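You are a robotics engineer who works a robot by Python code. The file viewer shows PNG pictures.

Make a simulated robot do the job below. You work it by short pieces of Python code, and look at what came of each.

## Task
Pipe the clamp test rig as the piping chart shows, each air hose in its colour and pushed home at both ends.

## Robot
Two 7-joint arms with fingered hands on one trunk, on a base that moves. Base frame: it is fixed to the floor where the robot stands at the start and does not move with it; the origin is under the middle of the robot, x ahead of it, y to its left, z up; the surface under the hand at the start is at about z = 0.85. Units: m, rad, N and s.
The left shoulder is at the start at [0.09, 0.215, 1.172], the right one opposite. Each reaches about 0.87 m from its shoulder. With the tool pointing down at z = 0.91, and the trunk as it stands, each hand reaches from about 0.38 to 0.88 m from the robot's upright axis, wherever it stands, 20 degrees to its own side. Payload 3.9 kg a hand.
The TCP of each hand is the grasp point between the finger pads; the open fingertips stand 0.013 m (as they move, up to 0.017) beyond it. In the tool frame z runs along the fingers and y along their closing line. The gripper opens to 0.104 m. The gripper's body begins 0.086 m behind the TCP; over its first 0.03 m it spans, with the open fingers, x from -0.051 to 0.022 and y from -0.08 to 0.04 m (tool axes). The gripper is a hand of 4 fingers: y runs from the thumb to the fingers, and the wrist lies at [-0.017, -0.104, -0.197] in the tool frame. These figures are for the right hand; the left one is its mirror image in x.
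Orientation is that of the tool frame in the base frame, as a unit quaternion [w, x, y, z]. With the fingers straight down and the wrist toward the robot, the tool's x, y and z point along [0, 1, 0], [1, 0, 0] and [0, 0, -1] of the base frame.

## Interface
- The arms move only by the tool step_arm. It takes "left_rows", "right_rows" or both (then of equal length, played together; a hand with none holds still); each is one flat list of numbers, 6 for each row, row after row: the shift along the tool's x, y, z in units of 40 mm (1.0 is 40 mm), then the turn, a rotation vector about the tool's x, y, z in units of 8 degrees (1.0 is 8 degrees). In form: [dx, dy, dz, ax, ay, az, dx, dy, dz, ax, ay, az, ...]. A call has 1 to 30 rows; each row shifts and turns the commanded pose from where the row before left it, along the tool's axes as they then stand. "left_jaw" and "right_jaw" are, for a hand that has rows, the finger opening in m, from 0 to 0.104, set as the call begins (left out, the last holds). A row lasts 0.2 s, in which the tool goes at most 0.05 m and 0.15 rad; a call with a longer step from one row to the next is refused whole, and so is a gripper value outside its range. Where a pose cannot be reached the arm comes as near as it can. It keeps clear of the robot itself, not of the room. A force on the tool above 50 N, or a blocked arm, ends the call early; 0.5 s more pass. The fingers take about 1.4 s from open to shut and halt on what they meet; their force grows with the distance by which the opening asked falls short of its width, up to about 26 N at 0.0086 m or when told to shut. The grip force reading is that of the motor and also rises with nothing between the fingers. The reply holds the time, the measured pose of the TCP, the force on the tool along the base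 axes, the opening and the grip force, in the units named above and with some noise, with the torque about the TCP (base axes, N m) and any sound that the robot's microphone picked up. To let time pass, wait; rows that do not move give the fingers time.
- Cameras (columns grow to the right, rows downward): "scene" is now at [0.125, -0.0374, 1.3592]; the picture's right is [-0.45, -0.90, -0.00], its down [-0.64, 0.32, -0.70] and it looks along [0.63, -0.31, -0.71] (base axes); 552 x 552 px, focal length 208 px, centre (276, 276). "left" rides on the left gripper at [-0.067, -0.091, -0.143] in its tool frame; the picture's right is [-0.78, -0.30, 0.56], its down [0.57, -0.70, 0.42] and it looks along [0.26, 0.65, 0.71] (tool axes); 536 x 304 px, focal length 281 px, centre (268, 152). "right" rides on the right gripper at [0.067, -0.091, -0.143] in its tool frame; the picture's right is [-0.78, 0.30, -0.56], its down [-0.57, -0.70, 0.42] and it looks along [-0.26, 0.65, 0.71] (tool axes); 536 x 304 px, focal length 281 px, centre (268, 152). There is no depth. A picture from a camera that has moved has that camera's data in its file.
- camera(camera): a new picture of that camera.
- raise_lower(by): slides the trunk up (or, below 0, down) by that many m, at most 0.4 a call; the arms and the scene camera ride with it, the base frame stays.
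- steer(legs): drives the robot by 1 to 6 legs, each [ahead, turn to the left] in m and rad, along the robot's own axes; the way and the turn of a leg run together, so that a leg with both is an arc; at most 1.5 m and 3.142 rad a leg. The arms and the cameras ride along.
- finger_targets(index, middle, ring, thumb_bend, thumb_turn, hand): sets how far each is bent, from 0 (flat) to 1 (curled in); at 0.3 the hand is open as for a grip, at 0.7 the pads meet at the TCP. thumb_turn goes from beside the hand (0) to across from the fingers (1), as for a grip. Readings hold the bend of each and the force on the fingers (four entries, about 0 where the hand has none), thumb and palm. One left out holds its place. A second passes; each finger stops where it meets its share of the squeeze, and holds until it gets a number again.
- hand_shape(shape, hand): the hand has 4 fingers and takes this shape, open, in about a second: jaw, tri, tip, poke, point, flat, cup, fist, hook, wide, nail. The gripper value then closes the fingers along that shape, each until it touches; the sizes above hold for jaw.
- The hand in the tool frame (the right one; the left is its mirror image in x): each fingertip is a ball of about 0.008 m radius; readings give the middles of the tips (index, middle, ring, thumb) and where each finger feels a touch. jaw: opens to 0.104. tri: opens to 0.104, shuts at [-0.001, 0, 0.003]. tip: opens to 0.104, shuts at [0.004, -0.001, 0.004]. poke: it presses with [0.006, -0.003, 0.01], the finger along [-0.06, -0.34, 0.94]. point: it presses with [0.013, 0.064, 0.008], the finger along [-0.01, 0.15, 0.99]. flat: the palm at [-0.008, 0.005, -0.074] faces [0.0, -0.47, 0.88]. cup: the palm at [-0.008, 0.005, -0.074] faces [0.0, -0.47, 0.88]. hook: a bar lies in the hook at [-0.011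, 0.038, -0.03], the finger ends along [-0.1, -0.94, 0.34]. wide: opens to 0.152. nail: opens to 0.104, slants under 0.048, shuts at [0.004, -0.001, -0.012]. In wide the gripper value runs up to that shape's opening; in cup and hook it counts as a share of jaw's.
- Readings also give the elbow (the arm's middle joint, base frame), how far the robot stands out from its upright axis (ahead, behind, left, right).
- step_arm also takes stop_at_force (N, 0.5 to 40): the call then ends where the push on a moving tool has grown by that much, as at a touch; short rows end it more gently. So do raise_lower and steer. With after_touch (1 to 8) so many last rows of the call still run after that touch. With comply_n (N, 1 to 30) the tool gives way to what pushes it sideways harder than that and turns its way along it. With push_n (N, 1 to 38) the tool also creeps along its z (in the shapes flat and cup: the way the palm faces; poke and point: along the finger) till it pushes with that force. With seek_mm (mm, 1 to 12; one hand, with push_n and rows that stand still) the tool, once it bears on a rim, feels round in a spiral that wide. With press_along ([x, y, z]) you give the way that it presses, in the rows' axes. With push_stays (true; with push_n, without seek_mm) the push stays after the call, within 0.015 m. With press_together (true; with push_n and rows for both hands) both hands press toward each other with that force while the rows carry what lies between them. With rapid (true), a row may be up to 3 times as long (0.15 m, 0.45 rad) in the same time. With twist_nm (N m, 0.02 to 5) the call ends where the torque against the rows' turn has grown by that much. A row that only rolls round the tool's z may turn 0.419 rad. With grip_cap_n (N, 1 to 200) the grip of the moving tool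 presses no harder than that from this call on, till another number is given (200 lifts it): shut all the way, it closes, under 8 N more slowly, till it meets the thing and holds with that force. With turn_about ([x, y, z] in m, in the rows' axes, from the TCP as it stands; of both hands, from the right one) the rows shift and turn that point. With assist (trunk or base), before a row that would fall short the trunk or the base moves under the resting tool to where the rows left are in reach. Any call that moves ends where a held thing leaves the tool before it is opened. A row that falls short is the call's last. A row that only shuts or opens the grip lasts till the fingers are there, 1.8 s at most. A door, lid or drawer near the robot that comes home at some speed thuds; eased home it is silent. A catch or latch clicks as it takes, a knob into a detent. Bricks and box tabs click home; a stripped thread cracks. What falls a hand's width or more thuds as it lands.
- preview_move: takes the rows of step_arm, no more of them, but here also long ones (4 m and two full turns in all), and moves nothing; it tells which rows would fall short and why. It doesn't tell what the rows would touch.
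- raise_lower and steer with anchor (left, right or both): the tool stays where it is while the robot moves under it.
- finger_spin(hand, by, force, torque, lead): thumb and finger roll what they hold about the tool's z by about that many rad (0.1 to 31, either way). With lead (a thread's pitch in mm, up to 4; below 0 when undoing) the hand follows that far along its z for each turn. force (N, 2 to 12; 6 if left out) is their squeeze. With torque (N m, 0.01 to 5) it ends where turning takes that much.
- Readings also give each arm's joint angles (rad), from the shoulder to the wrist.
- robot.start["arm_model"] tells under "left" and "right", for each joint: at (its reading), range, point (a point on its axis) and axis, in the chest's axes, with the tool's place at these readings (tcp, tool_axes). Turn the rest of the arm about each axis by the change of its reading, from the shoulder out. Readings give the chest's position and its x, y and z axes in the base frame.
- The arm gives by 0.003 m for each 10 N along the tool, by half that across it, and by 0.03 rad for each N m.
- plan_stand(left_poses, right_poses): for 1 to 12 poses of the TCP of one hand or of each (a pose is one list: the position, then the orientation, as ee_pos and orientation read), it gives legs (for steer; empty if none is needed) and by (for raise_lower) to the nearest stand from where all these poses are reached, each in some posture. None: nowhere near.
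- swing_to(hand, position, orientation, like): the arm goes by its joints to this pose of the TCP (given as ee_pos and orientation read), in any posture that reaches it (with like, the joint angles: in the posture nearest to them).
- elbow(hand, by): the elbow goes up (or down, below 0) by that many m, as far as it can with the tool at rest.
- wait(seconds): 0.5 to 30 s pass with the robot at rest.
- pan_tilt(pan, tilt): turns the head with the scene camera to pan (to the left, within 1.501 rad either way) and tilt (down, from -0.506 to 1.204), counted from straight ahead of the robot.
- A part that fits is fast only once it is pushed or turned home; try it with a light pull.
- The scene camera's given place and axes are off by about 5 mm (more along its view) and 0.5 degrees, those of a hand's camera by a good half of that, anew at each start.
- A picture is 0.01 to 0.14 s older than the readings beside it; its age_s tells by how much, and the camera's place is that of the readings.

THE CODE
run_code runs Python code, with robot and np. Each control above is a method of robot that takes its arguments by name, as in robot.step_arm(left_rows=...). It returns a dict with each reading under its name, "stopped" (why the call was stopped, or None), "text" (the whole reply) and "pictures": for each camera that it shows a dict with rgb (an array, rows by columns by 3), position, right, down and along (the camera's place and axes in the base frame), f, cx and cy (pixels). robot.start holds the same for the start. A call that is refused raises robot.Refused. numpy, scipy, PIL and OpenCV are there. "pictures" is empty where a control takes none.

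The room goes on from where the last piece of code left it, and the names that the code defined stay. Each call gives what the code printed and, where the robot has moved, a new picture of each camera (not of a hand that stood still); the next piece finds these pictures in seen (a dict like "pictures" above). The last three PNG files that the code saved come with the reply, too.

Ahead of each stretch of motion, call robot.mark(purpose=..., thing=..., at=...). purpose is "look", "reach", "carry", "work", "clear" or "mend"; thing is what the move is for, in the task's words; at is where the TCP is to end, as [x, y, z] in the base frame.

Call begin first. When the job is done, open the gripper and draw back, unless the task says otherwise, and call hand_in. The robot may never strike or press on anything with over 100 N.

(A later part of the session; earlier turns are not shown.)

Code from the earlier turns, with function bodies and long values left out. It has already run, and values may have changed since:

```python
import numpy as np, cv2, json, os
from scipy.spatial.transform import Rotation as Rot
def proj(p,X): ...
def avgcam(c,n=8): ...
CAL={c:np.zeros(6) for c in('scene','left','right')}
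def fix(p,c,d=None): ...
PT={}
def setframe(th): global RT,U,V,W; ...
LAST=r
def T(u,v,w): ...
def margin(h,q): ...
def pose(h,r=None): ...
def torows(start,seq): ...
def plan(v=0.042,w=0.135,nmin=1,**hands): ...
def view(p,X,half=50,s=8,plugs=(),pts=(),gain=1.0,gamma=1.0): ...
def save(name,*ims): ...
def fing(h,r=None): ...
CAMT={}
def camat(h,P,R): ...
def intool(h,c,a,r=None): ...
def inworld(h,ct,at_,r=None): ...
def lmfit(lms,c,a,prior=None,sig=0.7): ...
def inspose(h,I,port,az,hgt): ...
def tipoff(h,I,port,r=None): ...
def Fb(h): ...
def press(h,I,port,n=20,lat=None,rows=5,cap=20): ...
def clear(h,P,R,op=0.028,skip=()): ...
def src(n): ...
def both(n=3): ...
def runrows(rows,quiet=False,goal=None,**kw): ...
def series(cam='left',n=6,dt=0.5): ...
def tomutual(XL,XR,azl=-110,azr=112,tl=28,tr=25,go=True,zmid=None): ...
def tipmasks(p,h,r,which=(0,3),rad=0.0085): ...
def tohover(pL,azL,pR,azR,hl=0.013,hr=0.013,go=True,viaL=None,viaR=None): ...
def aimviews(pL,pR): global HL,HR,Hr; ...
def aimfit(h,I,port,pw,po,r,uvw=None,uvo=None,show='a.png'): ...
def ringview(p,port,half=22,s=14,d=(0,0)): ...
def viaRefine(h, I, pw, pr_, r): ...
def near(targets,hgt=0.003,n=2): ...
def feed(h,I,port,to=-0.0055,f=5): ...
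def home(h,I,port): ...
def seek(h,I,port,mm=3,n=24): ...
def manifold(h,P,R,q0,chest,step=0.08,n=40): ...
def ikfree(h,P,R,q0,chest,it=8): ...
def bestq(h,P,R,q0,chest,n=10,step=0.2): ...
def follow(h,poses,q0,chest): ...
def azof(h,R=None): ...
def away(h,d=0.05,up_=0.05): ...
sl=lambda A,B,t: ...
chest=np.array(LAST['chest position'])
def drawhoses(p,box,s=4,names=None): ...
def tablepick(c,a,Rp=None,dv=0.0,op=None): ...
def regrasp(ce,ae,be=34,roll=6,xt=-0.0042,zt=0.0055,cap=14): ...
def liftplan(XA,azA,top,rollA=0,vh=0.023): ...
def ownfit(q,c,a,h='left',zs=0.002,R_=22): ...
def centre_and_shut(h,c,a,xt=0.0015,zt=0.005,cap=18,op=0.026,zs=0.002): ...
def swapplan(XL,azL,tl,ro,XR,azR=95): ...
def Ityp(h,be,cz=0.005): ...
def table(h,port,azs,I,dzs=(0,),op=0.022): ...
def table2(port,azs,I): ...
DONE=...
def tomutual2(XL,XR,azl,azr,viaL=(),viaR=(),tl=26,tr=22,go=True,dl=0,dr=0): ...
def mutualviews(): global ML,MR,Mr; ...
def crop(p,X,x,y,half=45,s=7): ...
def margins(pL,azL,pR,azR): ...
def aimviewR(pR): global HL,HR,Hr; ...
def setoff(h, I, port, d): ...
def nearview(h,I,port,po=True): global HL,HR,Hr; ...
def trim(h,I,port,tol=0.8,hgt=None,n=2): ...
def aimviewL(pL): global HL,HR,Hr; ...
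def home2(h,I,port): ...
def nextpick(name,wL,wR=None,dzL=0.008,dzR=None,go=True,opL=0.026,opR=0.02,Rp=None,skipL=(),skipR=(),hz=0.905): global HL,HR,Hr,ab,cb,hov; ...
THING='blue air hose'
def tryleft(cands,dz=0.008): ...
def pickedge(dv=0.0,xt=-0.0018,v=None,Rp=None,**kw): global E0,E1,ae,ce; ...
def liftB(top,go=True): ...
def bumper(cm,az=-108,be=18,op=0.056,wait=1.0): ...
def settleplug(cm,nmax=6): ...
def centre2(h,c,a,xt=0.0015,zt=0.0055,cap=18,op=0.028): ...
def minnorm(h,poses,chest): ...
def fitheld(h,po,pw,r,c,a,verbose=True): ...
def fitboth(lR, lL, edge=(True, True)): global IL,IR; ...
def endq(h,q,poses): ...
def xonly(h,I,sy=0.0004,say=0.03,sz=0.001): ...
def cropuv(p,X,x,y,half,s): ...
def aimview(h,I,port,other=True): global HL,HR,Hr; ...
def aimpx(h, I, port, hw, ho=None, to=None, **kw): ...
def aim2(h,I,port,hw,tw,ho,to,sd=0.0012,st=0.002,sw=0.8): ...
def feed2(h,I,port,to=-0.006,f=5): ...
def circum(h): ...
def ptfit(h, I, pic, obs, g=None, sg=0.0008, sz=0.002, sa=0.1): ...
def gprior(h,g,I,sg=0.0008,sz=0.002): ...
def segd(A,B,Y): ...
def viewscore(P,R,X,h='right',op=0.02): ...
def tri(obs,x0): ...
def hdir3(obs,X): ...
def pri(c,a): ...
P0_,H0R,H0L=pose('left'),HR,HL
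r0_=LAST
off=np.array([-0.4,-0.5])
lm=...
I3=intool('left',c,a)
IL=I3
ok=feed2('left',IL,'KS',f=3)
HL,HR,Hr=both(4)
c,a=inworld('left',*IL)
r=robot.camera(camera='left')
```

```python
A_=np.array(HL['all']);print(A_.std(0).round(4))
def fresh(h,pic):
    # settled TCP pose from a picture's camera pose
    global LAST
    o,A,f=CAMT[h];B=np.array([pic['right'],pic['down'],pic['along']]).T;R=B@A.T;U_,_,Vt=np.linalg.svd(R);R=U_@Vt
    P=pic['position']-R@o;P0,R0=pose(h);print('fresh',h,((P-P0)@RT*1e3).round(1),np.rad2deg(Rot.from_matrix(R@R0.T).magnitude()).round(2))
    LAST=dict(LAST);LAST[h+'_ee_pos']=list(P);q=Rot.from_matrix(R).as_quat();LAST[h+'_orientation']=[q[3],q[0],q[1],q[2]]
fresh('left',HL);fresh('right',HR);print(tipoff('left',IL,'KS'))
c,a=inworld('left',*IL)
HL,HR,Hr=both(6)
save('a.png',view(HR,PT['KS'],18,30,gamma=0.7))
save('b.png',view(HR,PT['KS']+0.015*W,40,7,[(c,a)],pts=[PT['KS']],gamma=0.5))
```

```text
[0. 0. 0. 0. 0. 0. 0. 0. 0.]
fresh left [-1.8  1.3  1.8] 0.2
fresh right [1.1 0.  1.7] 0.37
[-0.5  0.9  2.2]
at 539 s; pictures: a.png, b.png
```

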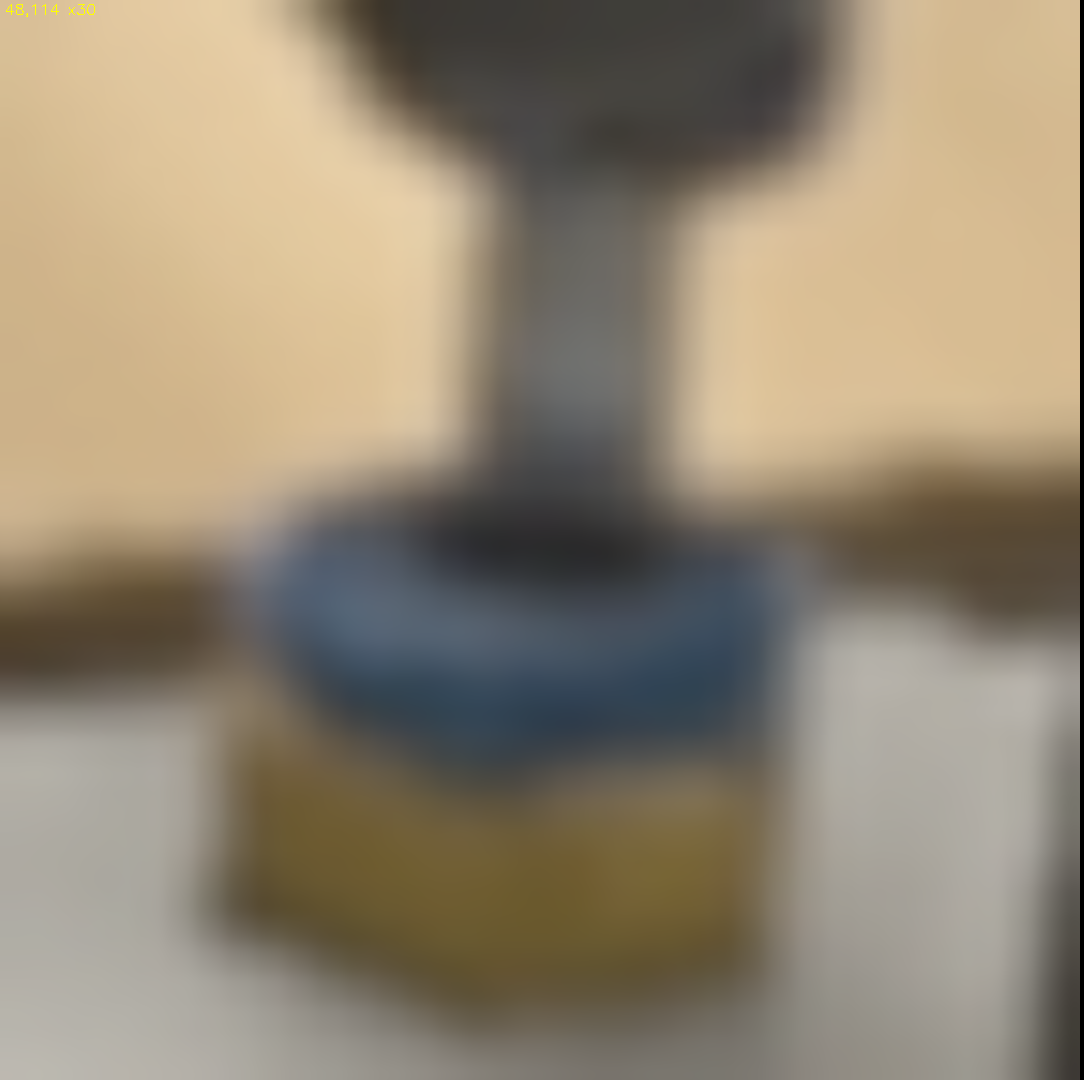

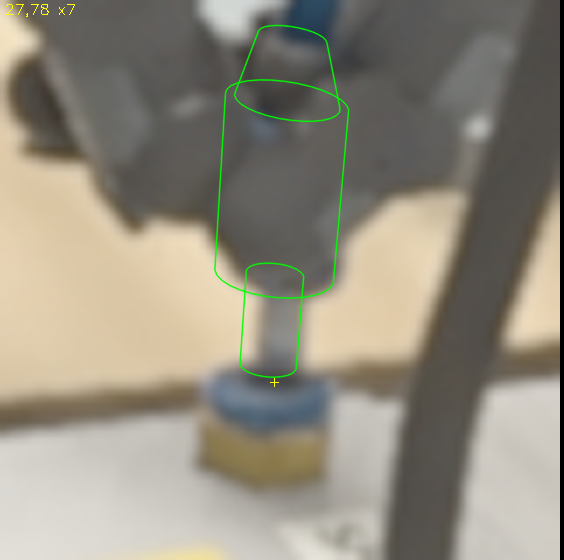

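```python
print('cam',H0R['position']@RT,HR['position']@RT,seen['right']['position']@RT if 'right' in seen else None)
print('ee',np.array(r0_['right_ee_pos'])@RT,np.array(Hr['right_ee_pos'])@RT)
for rr,pic in((r0_,H0R),):
    print((camat('right',*pose('right',rr))['position']-pic['position'])@RT*1e3)
print((camat('left',*P0_)['position']-H0L['position'])@RT*1e3)
print(CAMT['left'],CAL['left'],CAL['right'])
print(r0_['text'][:200]);print(r0_['right_joint angles'],r0_['chest position'])
```

```text
cam [ 0.2731 -0.1309  1.0798] [ 0.2733 -0.1307  1.0796] [ 0.274  -0.1342  1.0816]
ee [ 0.4174 -0.093   0.9777] [ 0.4189 -0.0929  0.9791]
[-1.3764  1.0034 -1.3466]
[-0.2734  0.1516 -0.7641]
(array([-0.063 , -0.09  , -0.1374]), array([[-0.7763,  0.5742,  0.2601],
       [-0.2996, -0.6992,  0.6492],
       [ 0.5546,  0.4261,  0.7148]]), 281.4) [ 0.      0.0042  0.0041 -0.0002  0.0055  0.0014] [-0.0038 -0.0001  0.0014  0.0025  0.0032 -0.003 ]
t: 530.4
left_ee_pos: [0.3509, 0.2062, 0.9555]
left_orientation: [0.183, 0.644, 0.715, -0.2]
left_force: [0.1, -0.4, -0.1]
left_wrist_torque: [-0.01, -0.01, 0.0]
left_opening: 0.0
left_grasp_force: 17
[0.201, 0.874, -1.054, 2.117, 0.056, -0.347, 0.894] [-0.0007, -0.001, 1.3445]
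at 539 s; pictures: none, as the robot has not moved
```

```python
def fresh(h,pic=None,verbose=False):
    global LAST
    if pic is None: pic=fix(robot.camera(camera=h)['pictures'][h],h)
    o,A,f=CAMT[h];B=np.array([pic['right'],pic['down'],pic['along']]).T;R=B@A.T;U_,_,Vt=np.linalg.svd(R);R=U_@Vt
    P=pic['position']-R@o;P0,R0=pose(h);FRESHLOG[h].append(np.r_[R0.T@(P-P0),Rot.from_matrix(R0.T@R).as_rotvec()])
    if verbose: print('fresh',h,((P-P0)@RT*1e3).round(1))
    LAST=dict(LAST);LAST[h+'_ee_pos']=list(P);q=Rot.from_matrix(R).as_quat();LAST[h+'_orientation']=[q[3],q[0],q[1],q[2]]
FRESHLOG={'left':[],'right':[]}
def both(n=3):
    l,r=fix(avgcam('left',n),'left'),fix(avgcam('right',n),'right');fresh('left',l);fresh('right',r);return l,r,LAST
HL,HR,Hr=both(6)
c,a=inworld('left',*IL);g=circum('left')[0]
off=np.array([48+545/30,114+547/30])-proj(HR,PT['KS']);print(off)
lm=[(HR,-0.0205,np.array((27+615/14,78+78/14))-off),(HR,0.025,np.array((48+566/30,114+472/30))-off),(HL,-0.0205,(219+248/7,146+226/7))]
for sz in(1,0.0007):
    def pri2(c,a): return pri(c,a)+[((c+a*0.025-PT['KS'])[2]-0.0003)/sz]
    c1,a1=lmfit(lm,c,a,prior=pri2);I3=intool('left',c1,a1);print(I3,(a1@RT).round(2),tipoff('left',I3,'KS'))
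save('a.png',view(HL,PT['KS']+0.02*W,35,9,gamma=0.5),view(HL,PT['KS']+0.02*W,35,9,[(c1,a1)],pts=[PT['KS'],PT['KO']],gamma=0.5))
save('b.png',view(HL,PT['KO'],25,12,pts=[PT['KO']],gamma=0.8),view(HR,PT['KS']+0.015*W,40,7,[(c1,a1)],pts=[PT['KS']],gamma=0.5))
```

```text
[-0.0927 -0.457 ]
lm res [-1.4  0.4 -0.1  0.1 -0.3 -0.9  0.3 -0.  -0.2  0.  -0.   0.1  1.7  0. ]
(array([0.0027, 0.0145, 0.0025]), array([0.3531, 0.2141, 0.9108])) [ 0.02 -0.02 -1.  ] [0.7 0.8 1.5]
lm res [-1.2  1.4 -0.2  0.2 -0.4 -0.5  0.3  0.1 -0.3 -0.  -0.1  0.3  1.8  1.4]
(array([0.0035, 0.0148, 0.0029]), array([0.3719, 0.2137, 0.9034])) [ 0.03 -0.   -1.  ] [1.2 1.8 0.8]
at 539 s; pictures: a.png, b.png
```

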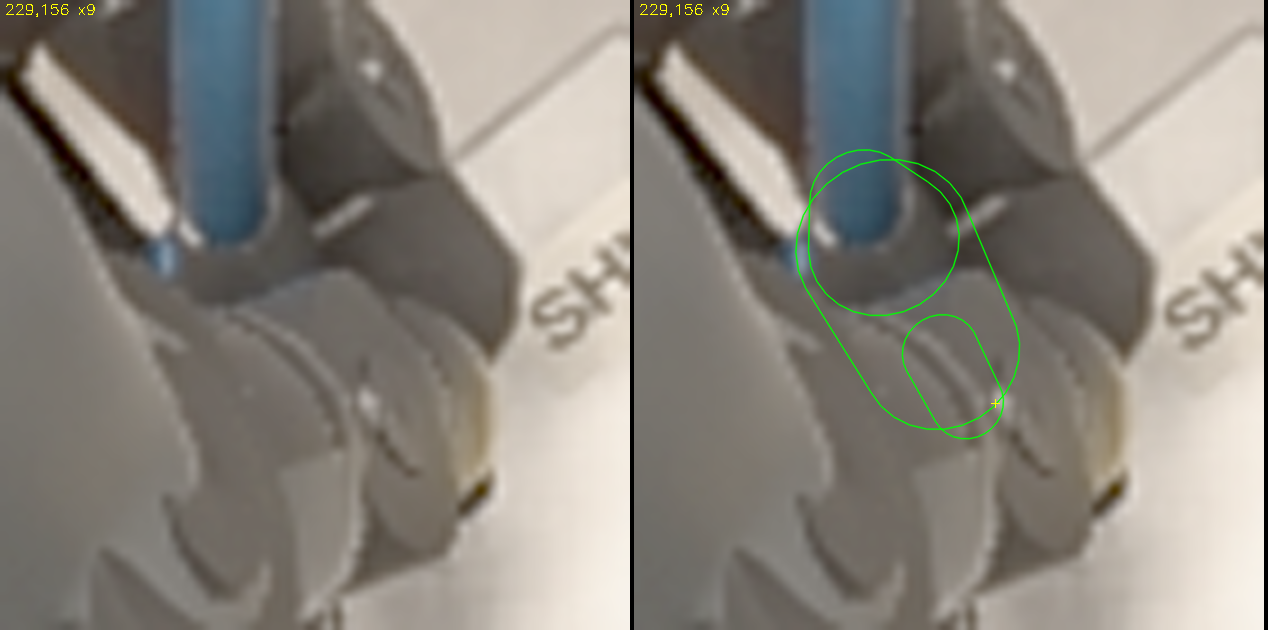

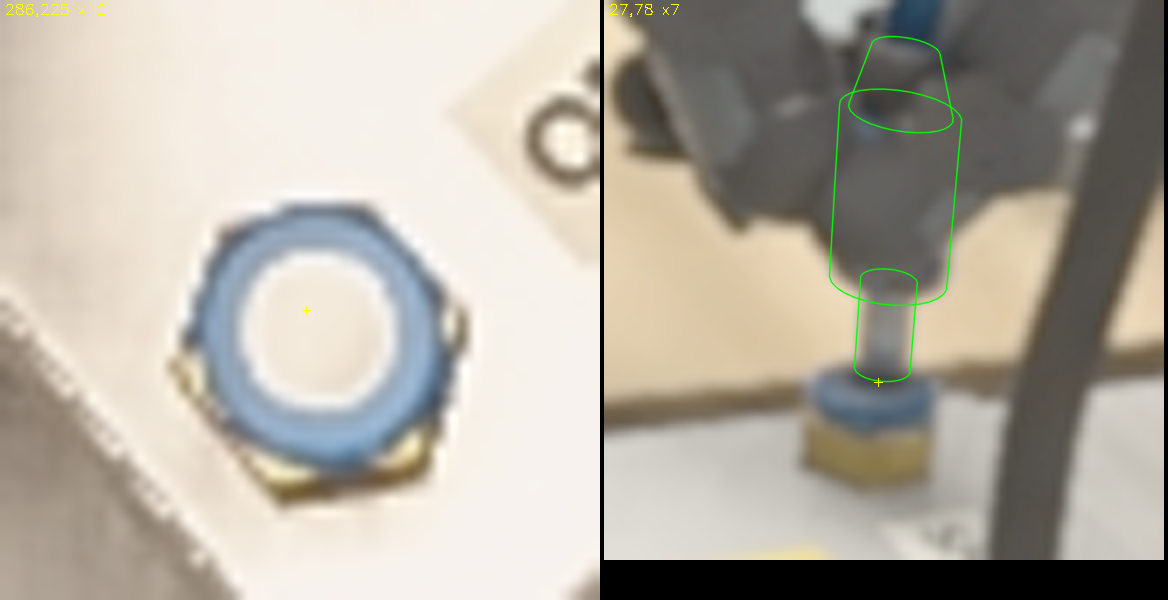

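```python
IL=setoff('left',intool('left',c1,a1),'KS',(0.0016,0.0022,0.0007))
def feed3(h,I,port,to=-0.006,f=4):
    o=tipoff(h,I,port)*1e-3;lat=T(-o[0],-o[1],0);R=pose(h)[1]
    z1=max(min(o[2]+0.0005,0.002),o[2]-0.005)   # the side correction is finished above the collar
    n=max(2,int(round((z1-to)/0.004)));dz=(to-z1)/n
    rows=list(R.T@(lat+(z1-o[2])*W)/0.04)+[0]*3
    for i in range(n): rows+=list(R.T@(dz*W)/0.04)+[0]*3
    r=runrows({h:rows},quiet=True,stop_at_force=f);fresh(h);o=tipoff(h,I,port);print(h,'feed',o,Fb(h),(r['stopped'] or '')[:22]);return o[2]<-2.5
ok=feed3('left',IL,'KS');print(ok);fing('left')
HL,HR,Hr=both(6);c,a=inworld('left',*IL);print(tipoff('left',IL,'KS'))
save('a.png',view(HR,PT['KS'],18,30,gamma=0.7))
save('b.png',view(HR,PT['KS']+0.015*W,40,7,[(c,a)],pts=[PT['KS']],gamma=0.5))
```

```text
left feed [ 0.6 -0.4  0.8] [-0.4  0.3  0.5] stopped in row 3 (left
False
   left_bend [0.68, 0.76, 1.0, 0.74, 1.0]
   left_finger forces [20.5, 15.7, 0.0, 0.1, 12.4, 0.0]
   left_fingertips [[-0.0067, 0.0087, 0.0059], [0.011, -0.0086, -0.0038], [0.0297, -0.0039, -0.0635], [-0.0021, -0.0003, -0.0008]]
   left_touch [[-0.006, 0.0118, -0.0045], [0.0058, 0.0087, -0.0078], None, [0.0005, 0.0027, -0.0019]]
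   left_wrist_torque [0.0, -0.01, 0.0]
[ 0.6 -0.4  0.8]
at 540 s; pictures: scene, a.png, b.png
```

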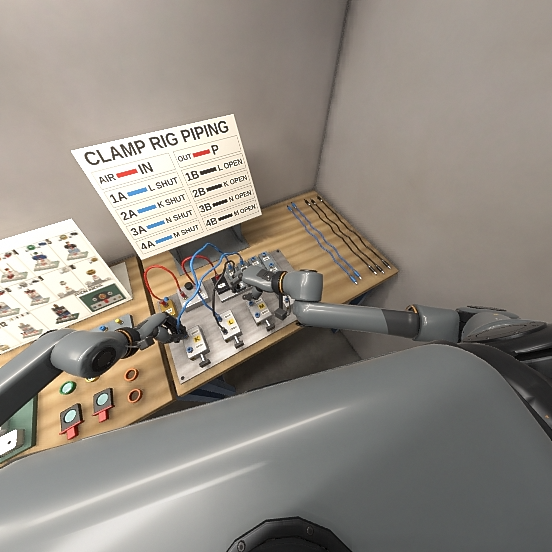

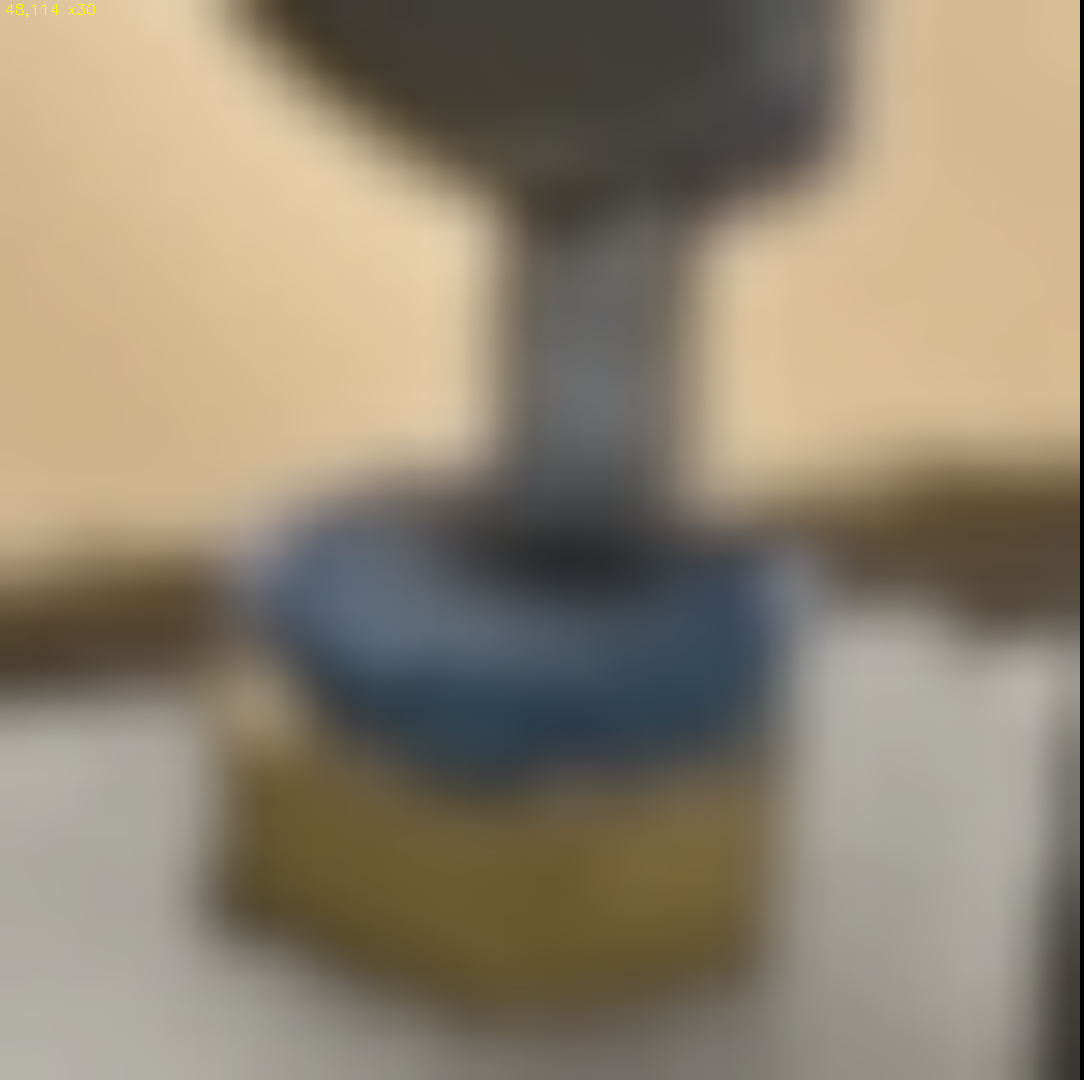

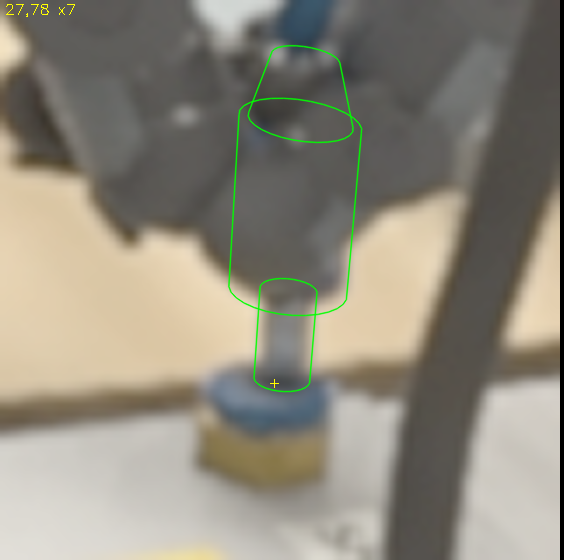

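```python
IL=setoff('left',IL,'KS',(0.0021,0.0019,0.0004))
def nudge(h,I,port,z,up_first=True):
    o=tipoff(h,I,port)*1e-3;R=pose(h)[1];lat=T(-o[0],-o[1],0);dz=(z-o[2])*W
    rows=(list(R.T@dz/0.04)+[0]*3+list(R.T@lat/0.04)+[0]*3) if up_first else list(R.T@(dz+lat)/0.04)+[0]*3
    runrows({h:rows},quiet=True);fresh(h);print(h,'nudge',tipoff(h,I,port),Fb(h))
nudge('left',IL,'KS',0.0024)
HL,HR,Hr=both(6);c,a=inworld('left',*IL);fing('left')
save('a.png',view(HR,PT['KS'],18,30,gamma=0.7))
save('b.png',view(HR,PT['KS']+0.015*W,40,7,[(c,a)],pts=[PT['KS']],gamma=0.5),view(HL,PT['KS']+0.02*W,40,7,[(c,a)],gamma=0.5))
```

```text
left nudge [-1.4 -0.3  2.5] [-1.1 -0.   0.4]
   left_bend [0.68, 0.76, 1.0, 0.74, 1.0]
   left_finger forces [20.6, 16.0, 0.1, 0.1, 12.3, 0.0]
   left_fingertips [[-0.0067, 0.0087, 0.0059], [0.011, -0.0086, -0.0038], [0.0297, -0.0039, -0.0635], [-0.0021, -0.0003, -0.0008]]
   left_touch [[-0.0066, 0.0118, -0.0034], [0.0061, 0.0089, -0.0074], None, [0.0, 0.0028, -0.0017]]
   left_wrist_torque [0.02, 0.04, 0.01]
at 541 s; pictures: scene, a.png, b.png
```

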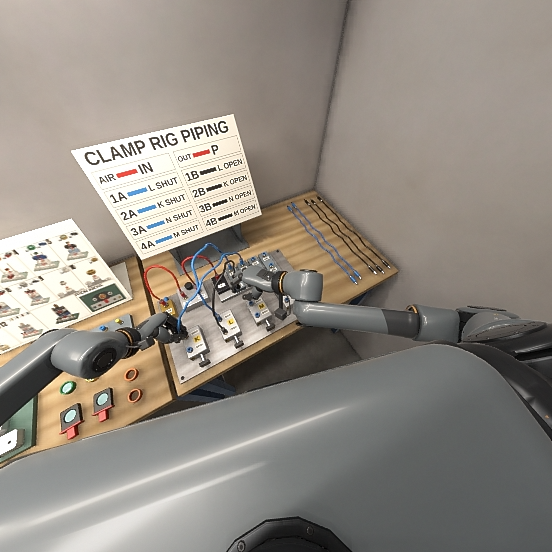

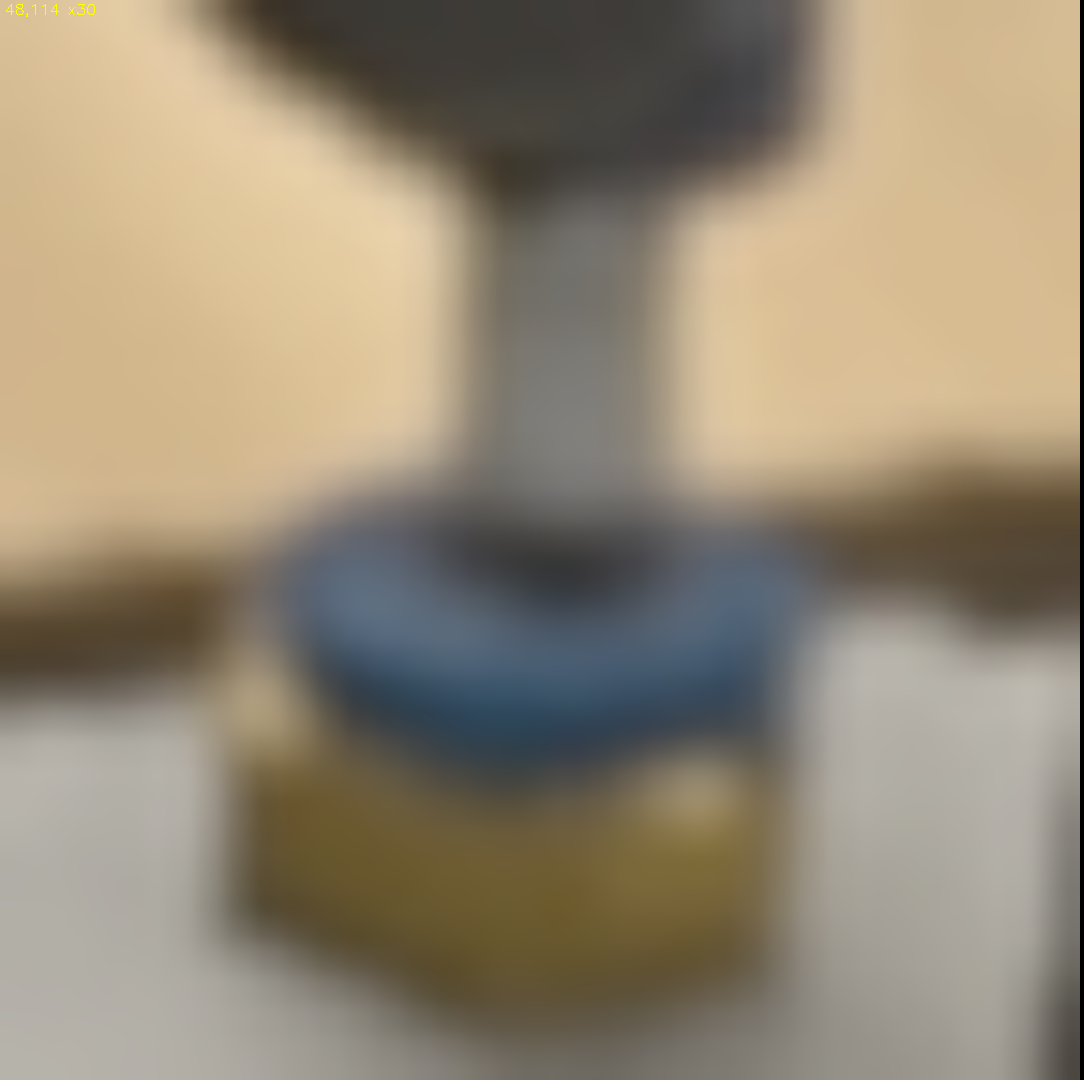

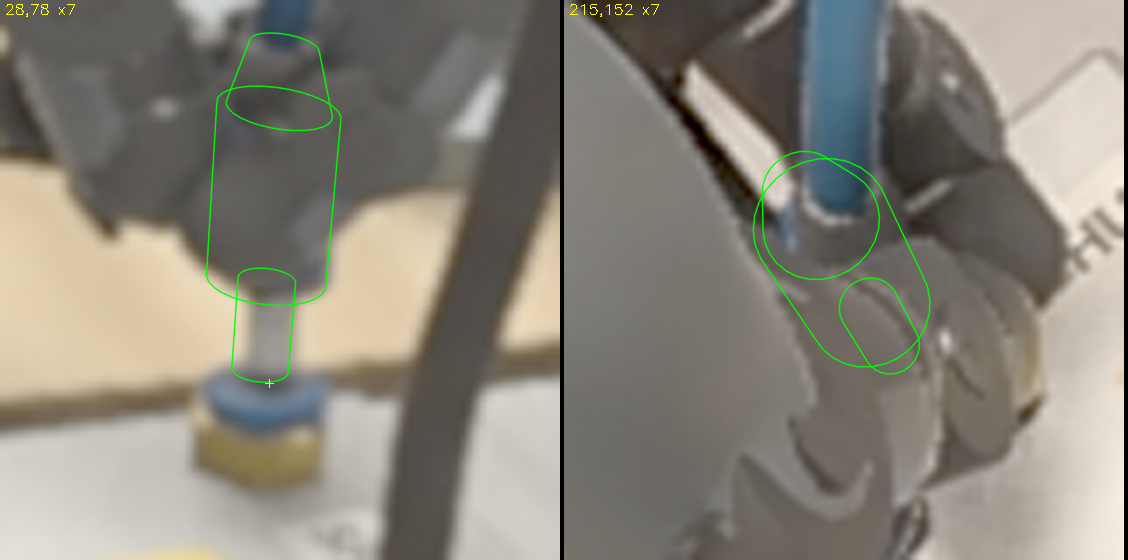

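```python
IL=setoff('left',IL,'KS',(0.0,0.0,0.0021))
def down(h,I,port,to=-0.006,step=0.002,f=4):
    o=tipoff(h,I,port)*1e-3;R=pose(h)[1];n=max(2,int(round((o[2]-to)/step)));rows=(list(R.T@((to-o[2])/n*W)/0.04)+[0]*3)*n
    r=runrows({h:rows},quiet=True,stop_at_force=f);fresh(h);o=tipoff(h,I,port);print(h,'down',o,Fb(h),(r['stopped'] or '')[:22]);return o[2]<-2.5
ok=down('left',IL,'KS');print(ok)
HL,HR,Hr=both(6);c,a=inworld('left',*IL);fing('left')
save('a.png',view(HR,PT['KS'],18,30,gamma=0.7))
save('b.png',view(HR,PT['KS']+0.015*W,40,7,[(c,a)],pts=[PT['KS']],gamma=0.5))
```

```text
left down [ 0.3 -0.3 -3.6] [0.6 0.3 0.4] stopped in row 4 (left
True
   left_bend [0.68, 0.76, 1.0, 0.74, 1.0]
   left_finger forces [19.6, 14.5, 0.0, 0.0, 12.3, 0.0]
   left_fingertips [[-0.0067, 0.0087, 0.0059], [0.011, -0.0086, -0.0038], [0.0297, -0.0039, -0.0635], [-0.0021, -0.0003, -0.0008]]
   left_touch [[-0.006, 0.0117, -0.0039], [0.006, 0.0101, -0.0067], None, [-0.0003, 0.0037, -0.0013]]
   left_wrist_torque [-0.01, 0.01, 0.01]
at 542 s; pictures: scene, left, a.png, b.png
```

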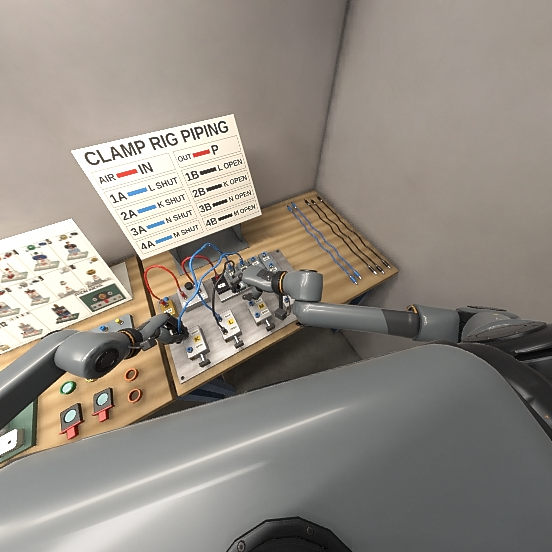

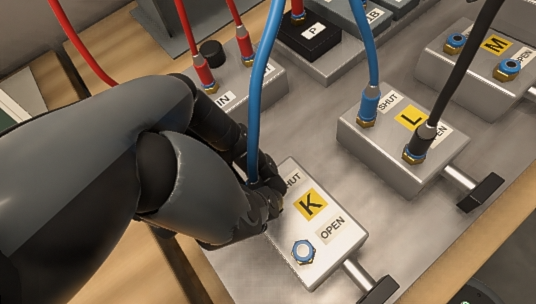

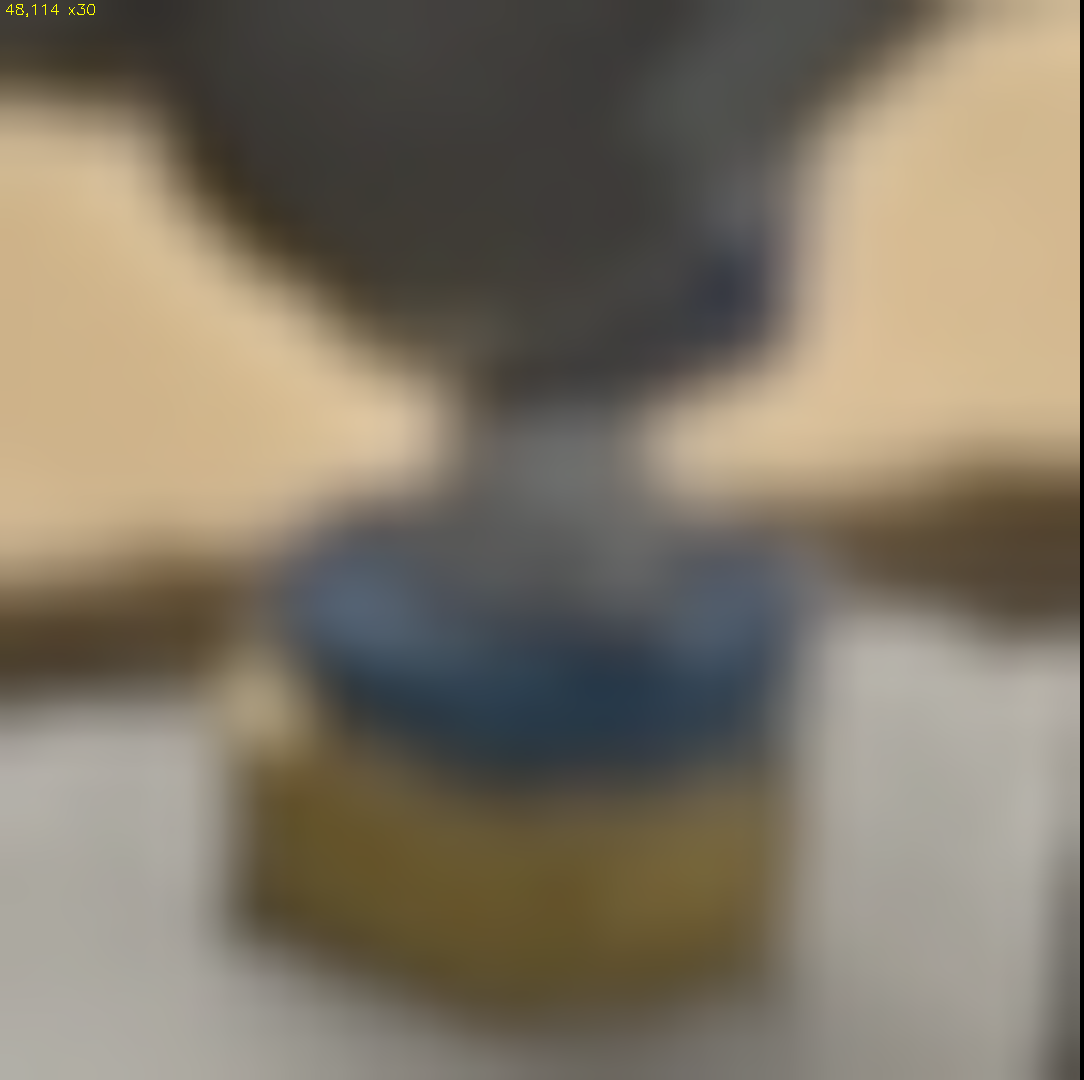

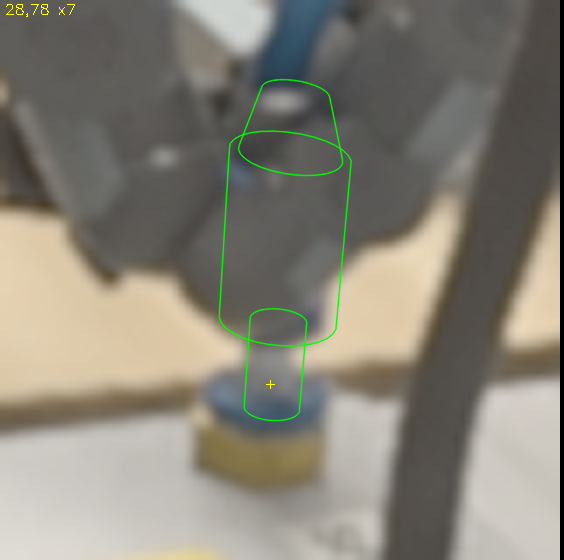

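```python
ok=press('left',IL,'KS',22,rows=6,cap=20);print(ok);fing('left')
HL,HR,Hr=both(6);c,a=inworld('left',*IL)
if ok: DONE.add('KS')
save('a.png',view(HR,PT['KS']+0.015*W,40,12,gamma=0.5))
```

```text
t 543.6 stopped None
  left pinch [0.3872 0.1023 0.9332] F [-1.7, 1.5, 20.3] open 0.0 grip 20.3 q [-0.367, 1.255, -0.264, 2.135, -2.094, 0.648, -2.541]
  > left joints allow a turn about the tool's z of: [0.175, -5.934]
press [  4.8  -1.5 -10.8] [-1.2  1.9 20.3]
False
   left_bend [0.69, 0.76, 1.0, 0.73, 1.0]
   left_finger forces [22.5, 15.3, 0.0, 0.0, 17.9, 0.1]
   left_fingertips [[-0.0068, 0.007, 0.0054], [0.0108, -0.0112, -0.0036], [0.0297, -0.0039, -0.0635], [-0.0024, -0.0007, 0.0007]]
   left_touch [[-0.0063, 0.0089, -0.0041], [0.006, 0.0069, -0.0075], None, [0.0009, 0.0019, -0.0022]]
   left_wrist_torque [0.02, -0.13, 0.03]
at 544 s; pictures: scene, left, a.png
```

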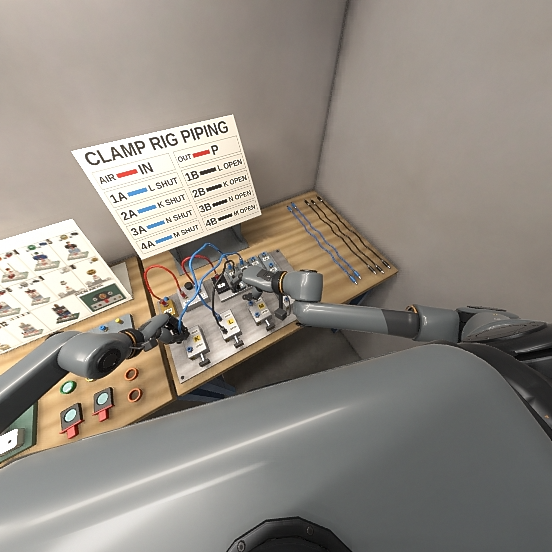

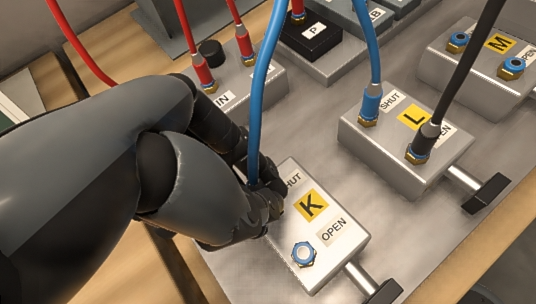

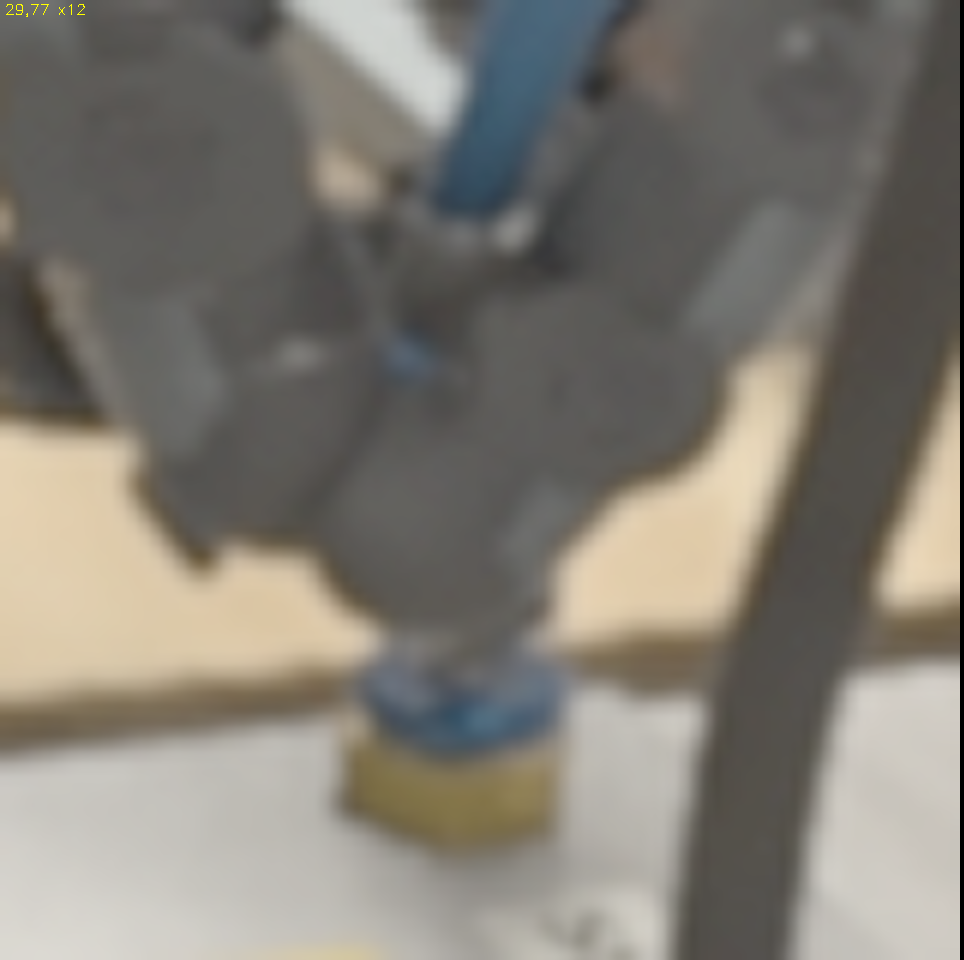

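```python
ok=press('left',IL,'KS',26,rows=6,cap=20);print(ok);fing('left')
HL,HR,Hr=both(6);c,a=inworld('left',*IL)
if ok: DONE.add('KS')
save('a.png',view(HR,PT['KS']+0.015*W,40,12,gamma=0.5))
```

```text
t 545.1 stopped None
  left pinch [0.3871 0.1012 0.9262] F [-0.6, 0.9, 17.1] open 0.0 grip 19.7 q [-0.358, 1.239, -0.283, 2.117, -2.105, 0.641, -2.552]
  > left joints allow a turn about the tool's z of: [0.175, -6.283]
press [  4.7  -2.5 -17.8] [-0.3  1.  17.1]
False
   left_bend [0.68, 0.77, 1.0, 0.73, 1.0]
   left_finger forces [12.2, 16.2, 0.1, 0.0, 15.8, 0.0]
   left_fingertips [[-0.0068, 0.007, 0.0054], [0.0112, -0.0135, -0.0056], [0.0297, -0.0039, -0.0635], [-0.0024, -0.0007, 0.0007]]
   left_touch [[-0.0057, 0.0121, -0.0098], [0.0063, 0.0073, -0.0103], None, [-0.0014, 0.0023, -0.002]]
   left_wrist_torque [0.0, -0.1, 0.0]
at 545 s; pictures: scene, left, a.png
```

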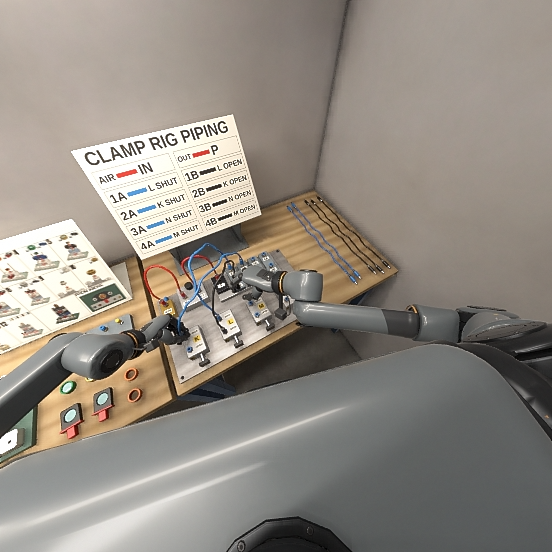

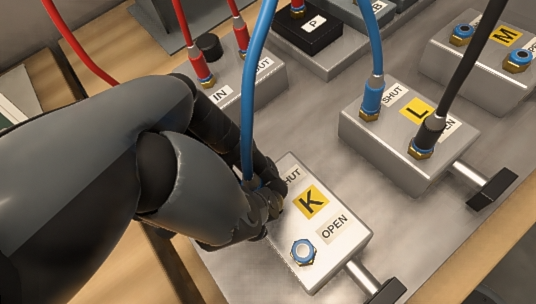

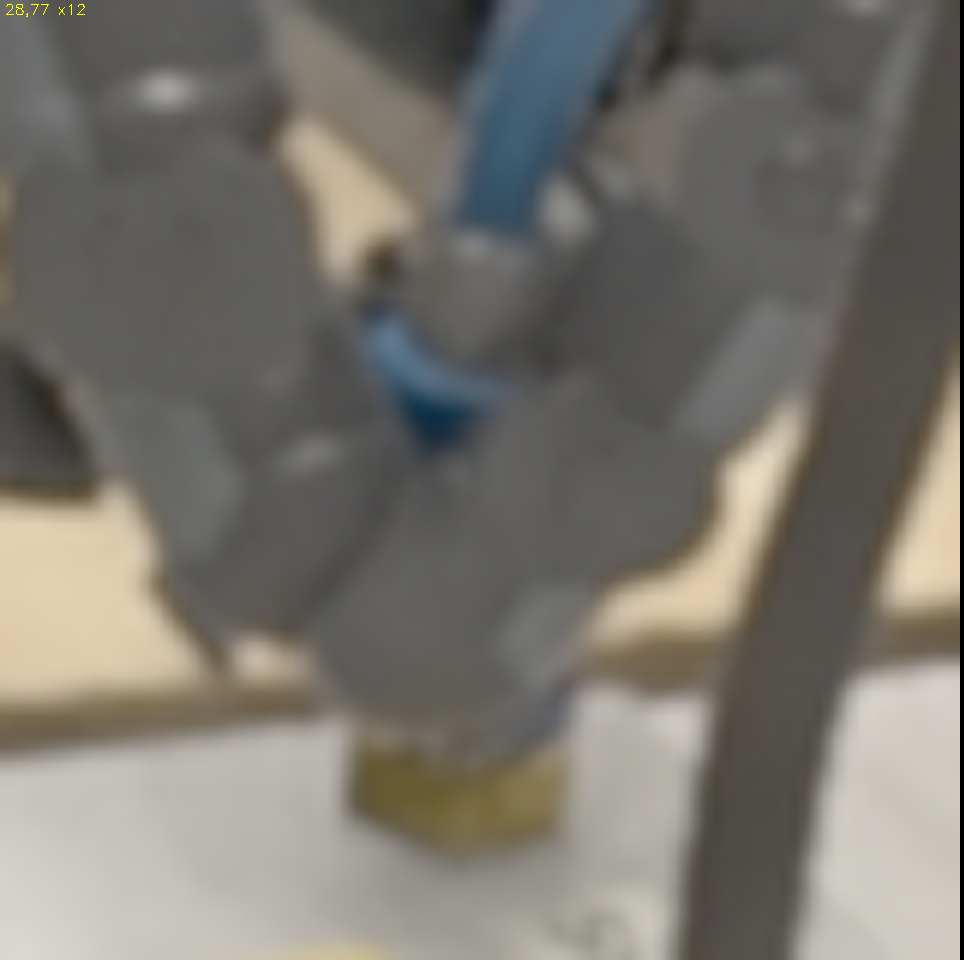

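```python
p,R=pose('left')
for z in(0.01,0.015,0.02,0.036): print(z,(R.T@(PT['KS']+z*W-p)).round(4))
print(circum('left'))
at_=np.array([0.22,-0.02,0.975]);at_/=np.linalg.norm(at_);In=(np.array([0.0022,0.0010,0.0075]),at_)
pl=inspose('left',In,'KS',-110,-0.0105)
print(((pl[0]-p)@RT*1e3).round(1),np.rad2deg(Rot.from_matrix(pl[1]@R.T).magnitude()))
sq=plan(left=[pl],v=0.008,w=0.07)['left'];print(len(sq))
qs=follow('left',sq+[inspose('left',In,'KS',-110,-0.022)],LAST['left_joint angles'],chest);print([round(float(margin('left',q)),2) for q in qs])
print([clear('left',P,R_,0.032,('KS','2A-KS'))[0] for P,R_ in sq])
for P,R_ in sq: print((R_.T@(PT['KS']+0.018*W-P)).round(4),(R_.T@(PT['KS']+0.05*W-P)).round(4))
```

```text
0.01 [0.0074 0.0137 0.0002]
0.015 [ 0.0056  0.0129 -0.0044]
0.02 [ 0.0037  0.012  -0.0089]
0.036 [-0.0022  0.0093 -0.0235]
(array([-0.0001,  0.0087, -0.0074]), np.float64(0.0065484014418114534))
[13.2  2.3  7.5] 14.567142955942165
6
[0.4, 0.38, 0.36, 0.33, 0.31, 0.3, 0.33]
[(6, 'KO', 'thumb'), (8, 'KO', 'thumb'), (10, 'KO', 'thumb'), (13, 'KO', 'thumb'), (15, 'KO', 'thumb'), (16, 'KO', 'thumb')]
[ 0.0044  0.0115 -0.0059] [-0.007   0.0066 -0.0354]
[ 0.0042  0.0098 -0.0036] [-0.0064  0.0059 -0.0336]
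[ 0.0037  0.0071 -0.0006] [-0.0058  0.0047 -0.0311]
[0.0028 0.0042 0.0021] [-0.0055  0.0033 -0.0288]
[0.002  0.0021 0.0038] [-0.0055  0.0023 -0.0273]
[0.0015 0.0011 0.0046] [-0.0055  0.0017 -0.0266]
at 545 s; pictures: none, as the robot has not moved
```

```python
save('a.png',view(HL,PT['KS']+0.036*W,30,12,pts=[PT['KS']+0.036*W],gamma=0.5),view(HL,PT['KO'],25,12,pts=[PT['KO']],gamma=0.8))
print(proj(HL,PT['KS']+0.036*W),proj(HL,PT['KO']),proj(HR,PT['KS']+0.036*W),proj(HR,PT['KO']))
save('b.png',view(HR,PT['KO'],20,12,pts=[PT['KO']],gamma=0.8))
```

```text
[243.8901 176.4008] [301.5191 251.8603] [70.9406 97.0374] [  2.3535 139.7436]
at 545 s; pictures: a.png, b.png
```

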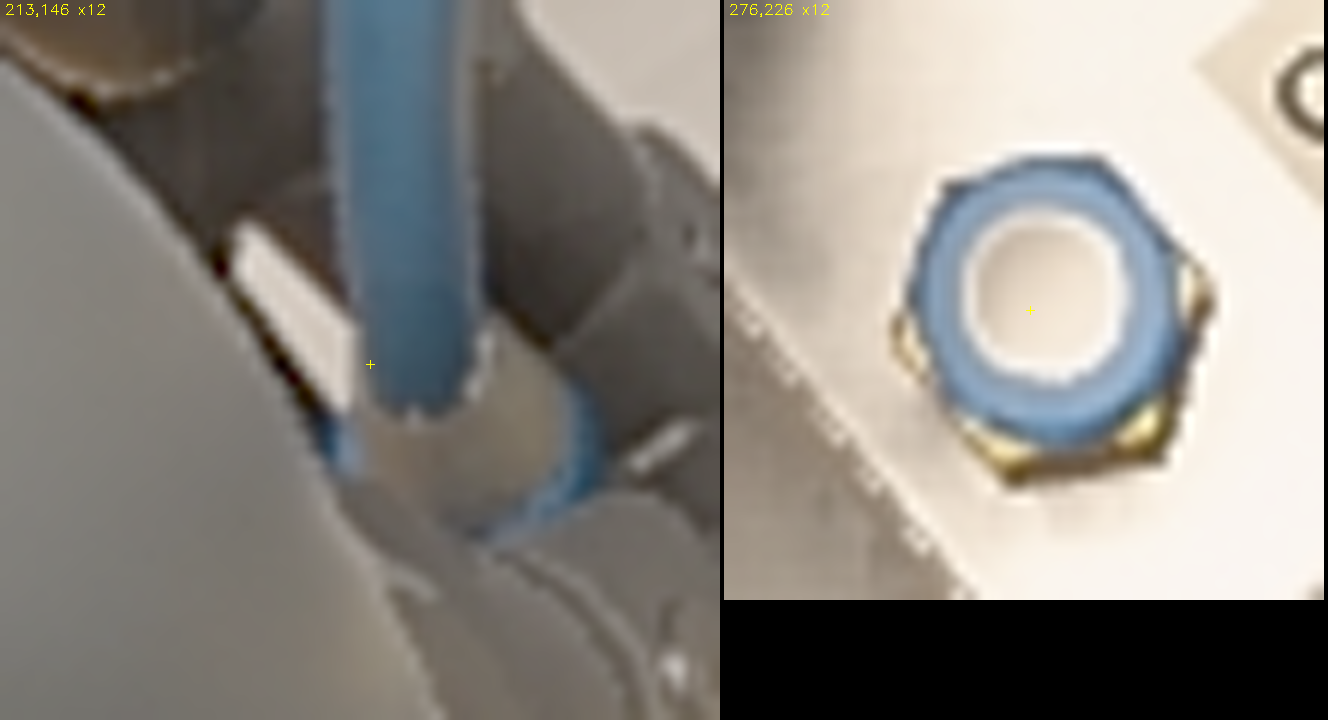

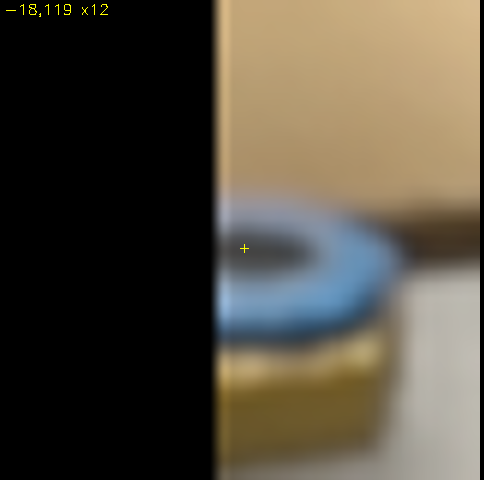

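```python
p,R=pose('left')
rows=list(R.T@(0.0055*W)/0.04)+[0.]*3+[0.]*6*2+torows((p,R),sq)
robot.mark(purpose="mend",thing=THING,at=[float(x) for x in pl[0]])
runrows({'left':rows},left_jaw=0.032)
HL,HR,Hr=both(4);p,R=pose('left');print(((p-pl[0])@RT*1e3).round(1))
c=PT['KS']+0.017*W;a=-W
save('a.png',view(HR,PT['KS']+0.015*W,40,8,gamma=0.5),view(HR,PT['KS']+0.015*W,40,8,[(c,a)],gamma=0.5))
save('b.png',view(HL,PT['KS']+0.015*W,40,8,gamma=0.5),view(HL,PT['KS']+0.015*W,40,8,[(c,a)],gamma=0.5))
```

```text
t 547.5 stopped None
  left pinch [0.3988 0.1059 0.9282] F [-1.0, -0.5, 0.4] open 0.0327 grip 0.1 q [-0.435, 1.183, -0.211, 2.239, -2.478, 0.658, -2.429]
  > left joints allow a turn about the tool's z of: [0.349, -0.524]
[-2.1  1.1 -1.7]
at 548 s; pictures: scene, left, a.png, b.png
```

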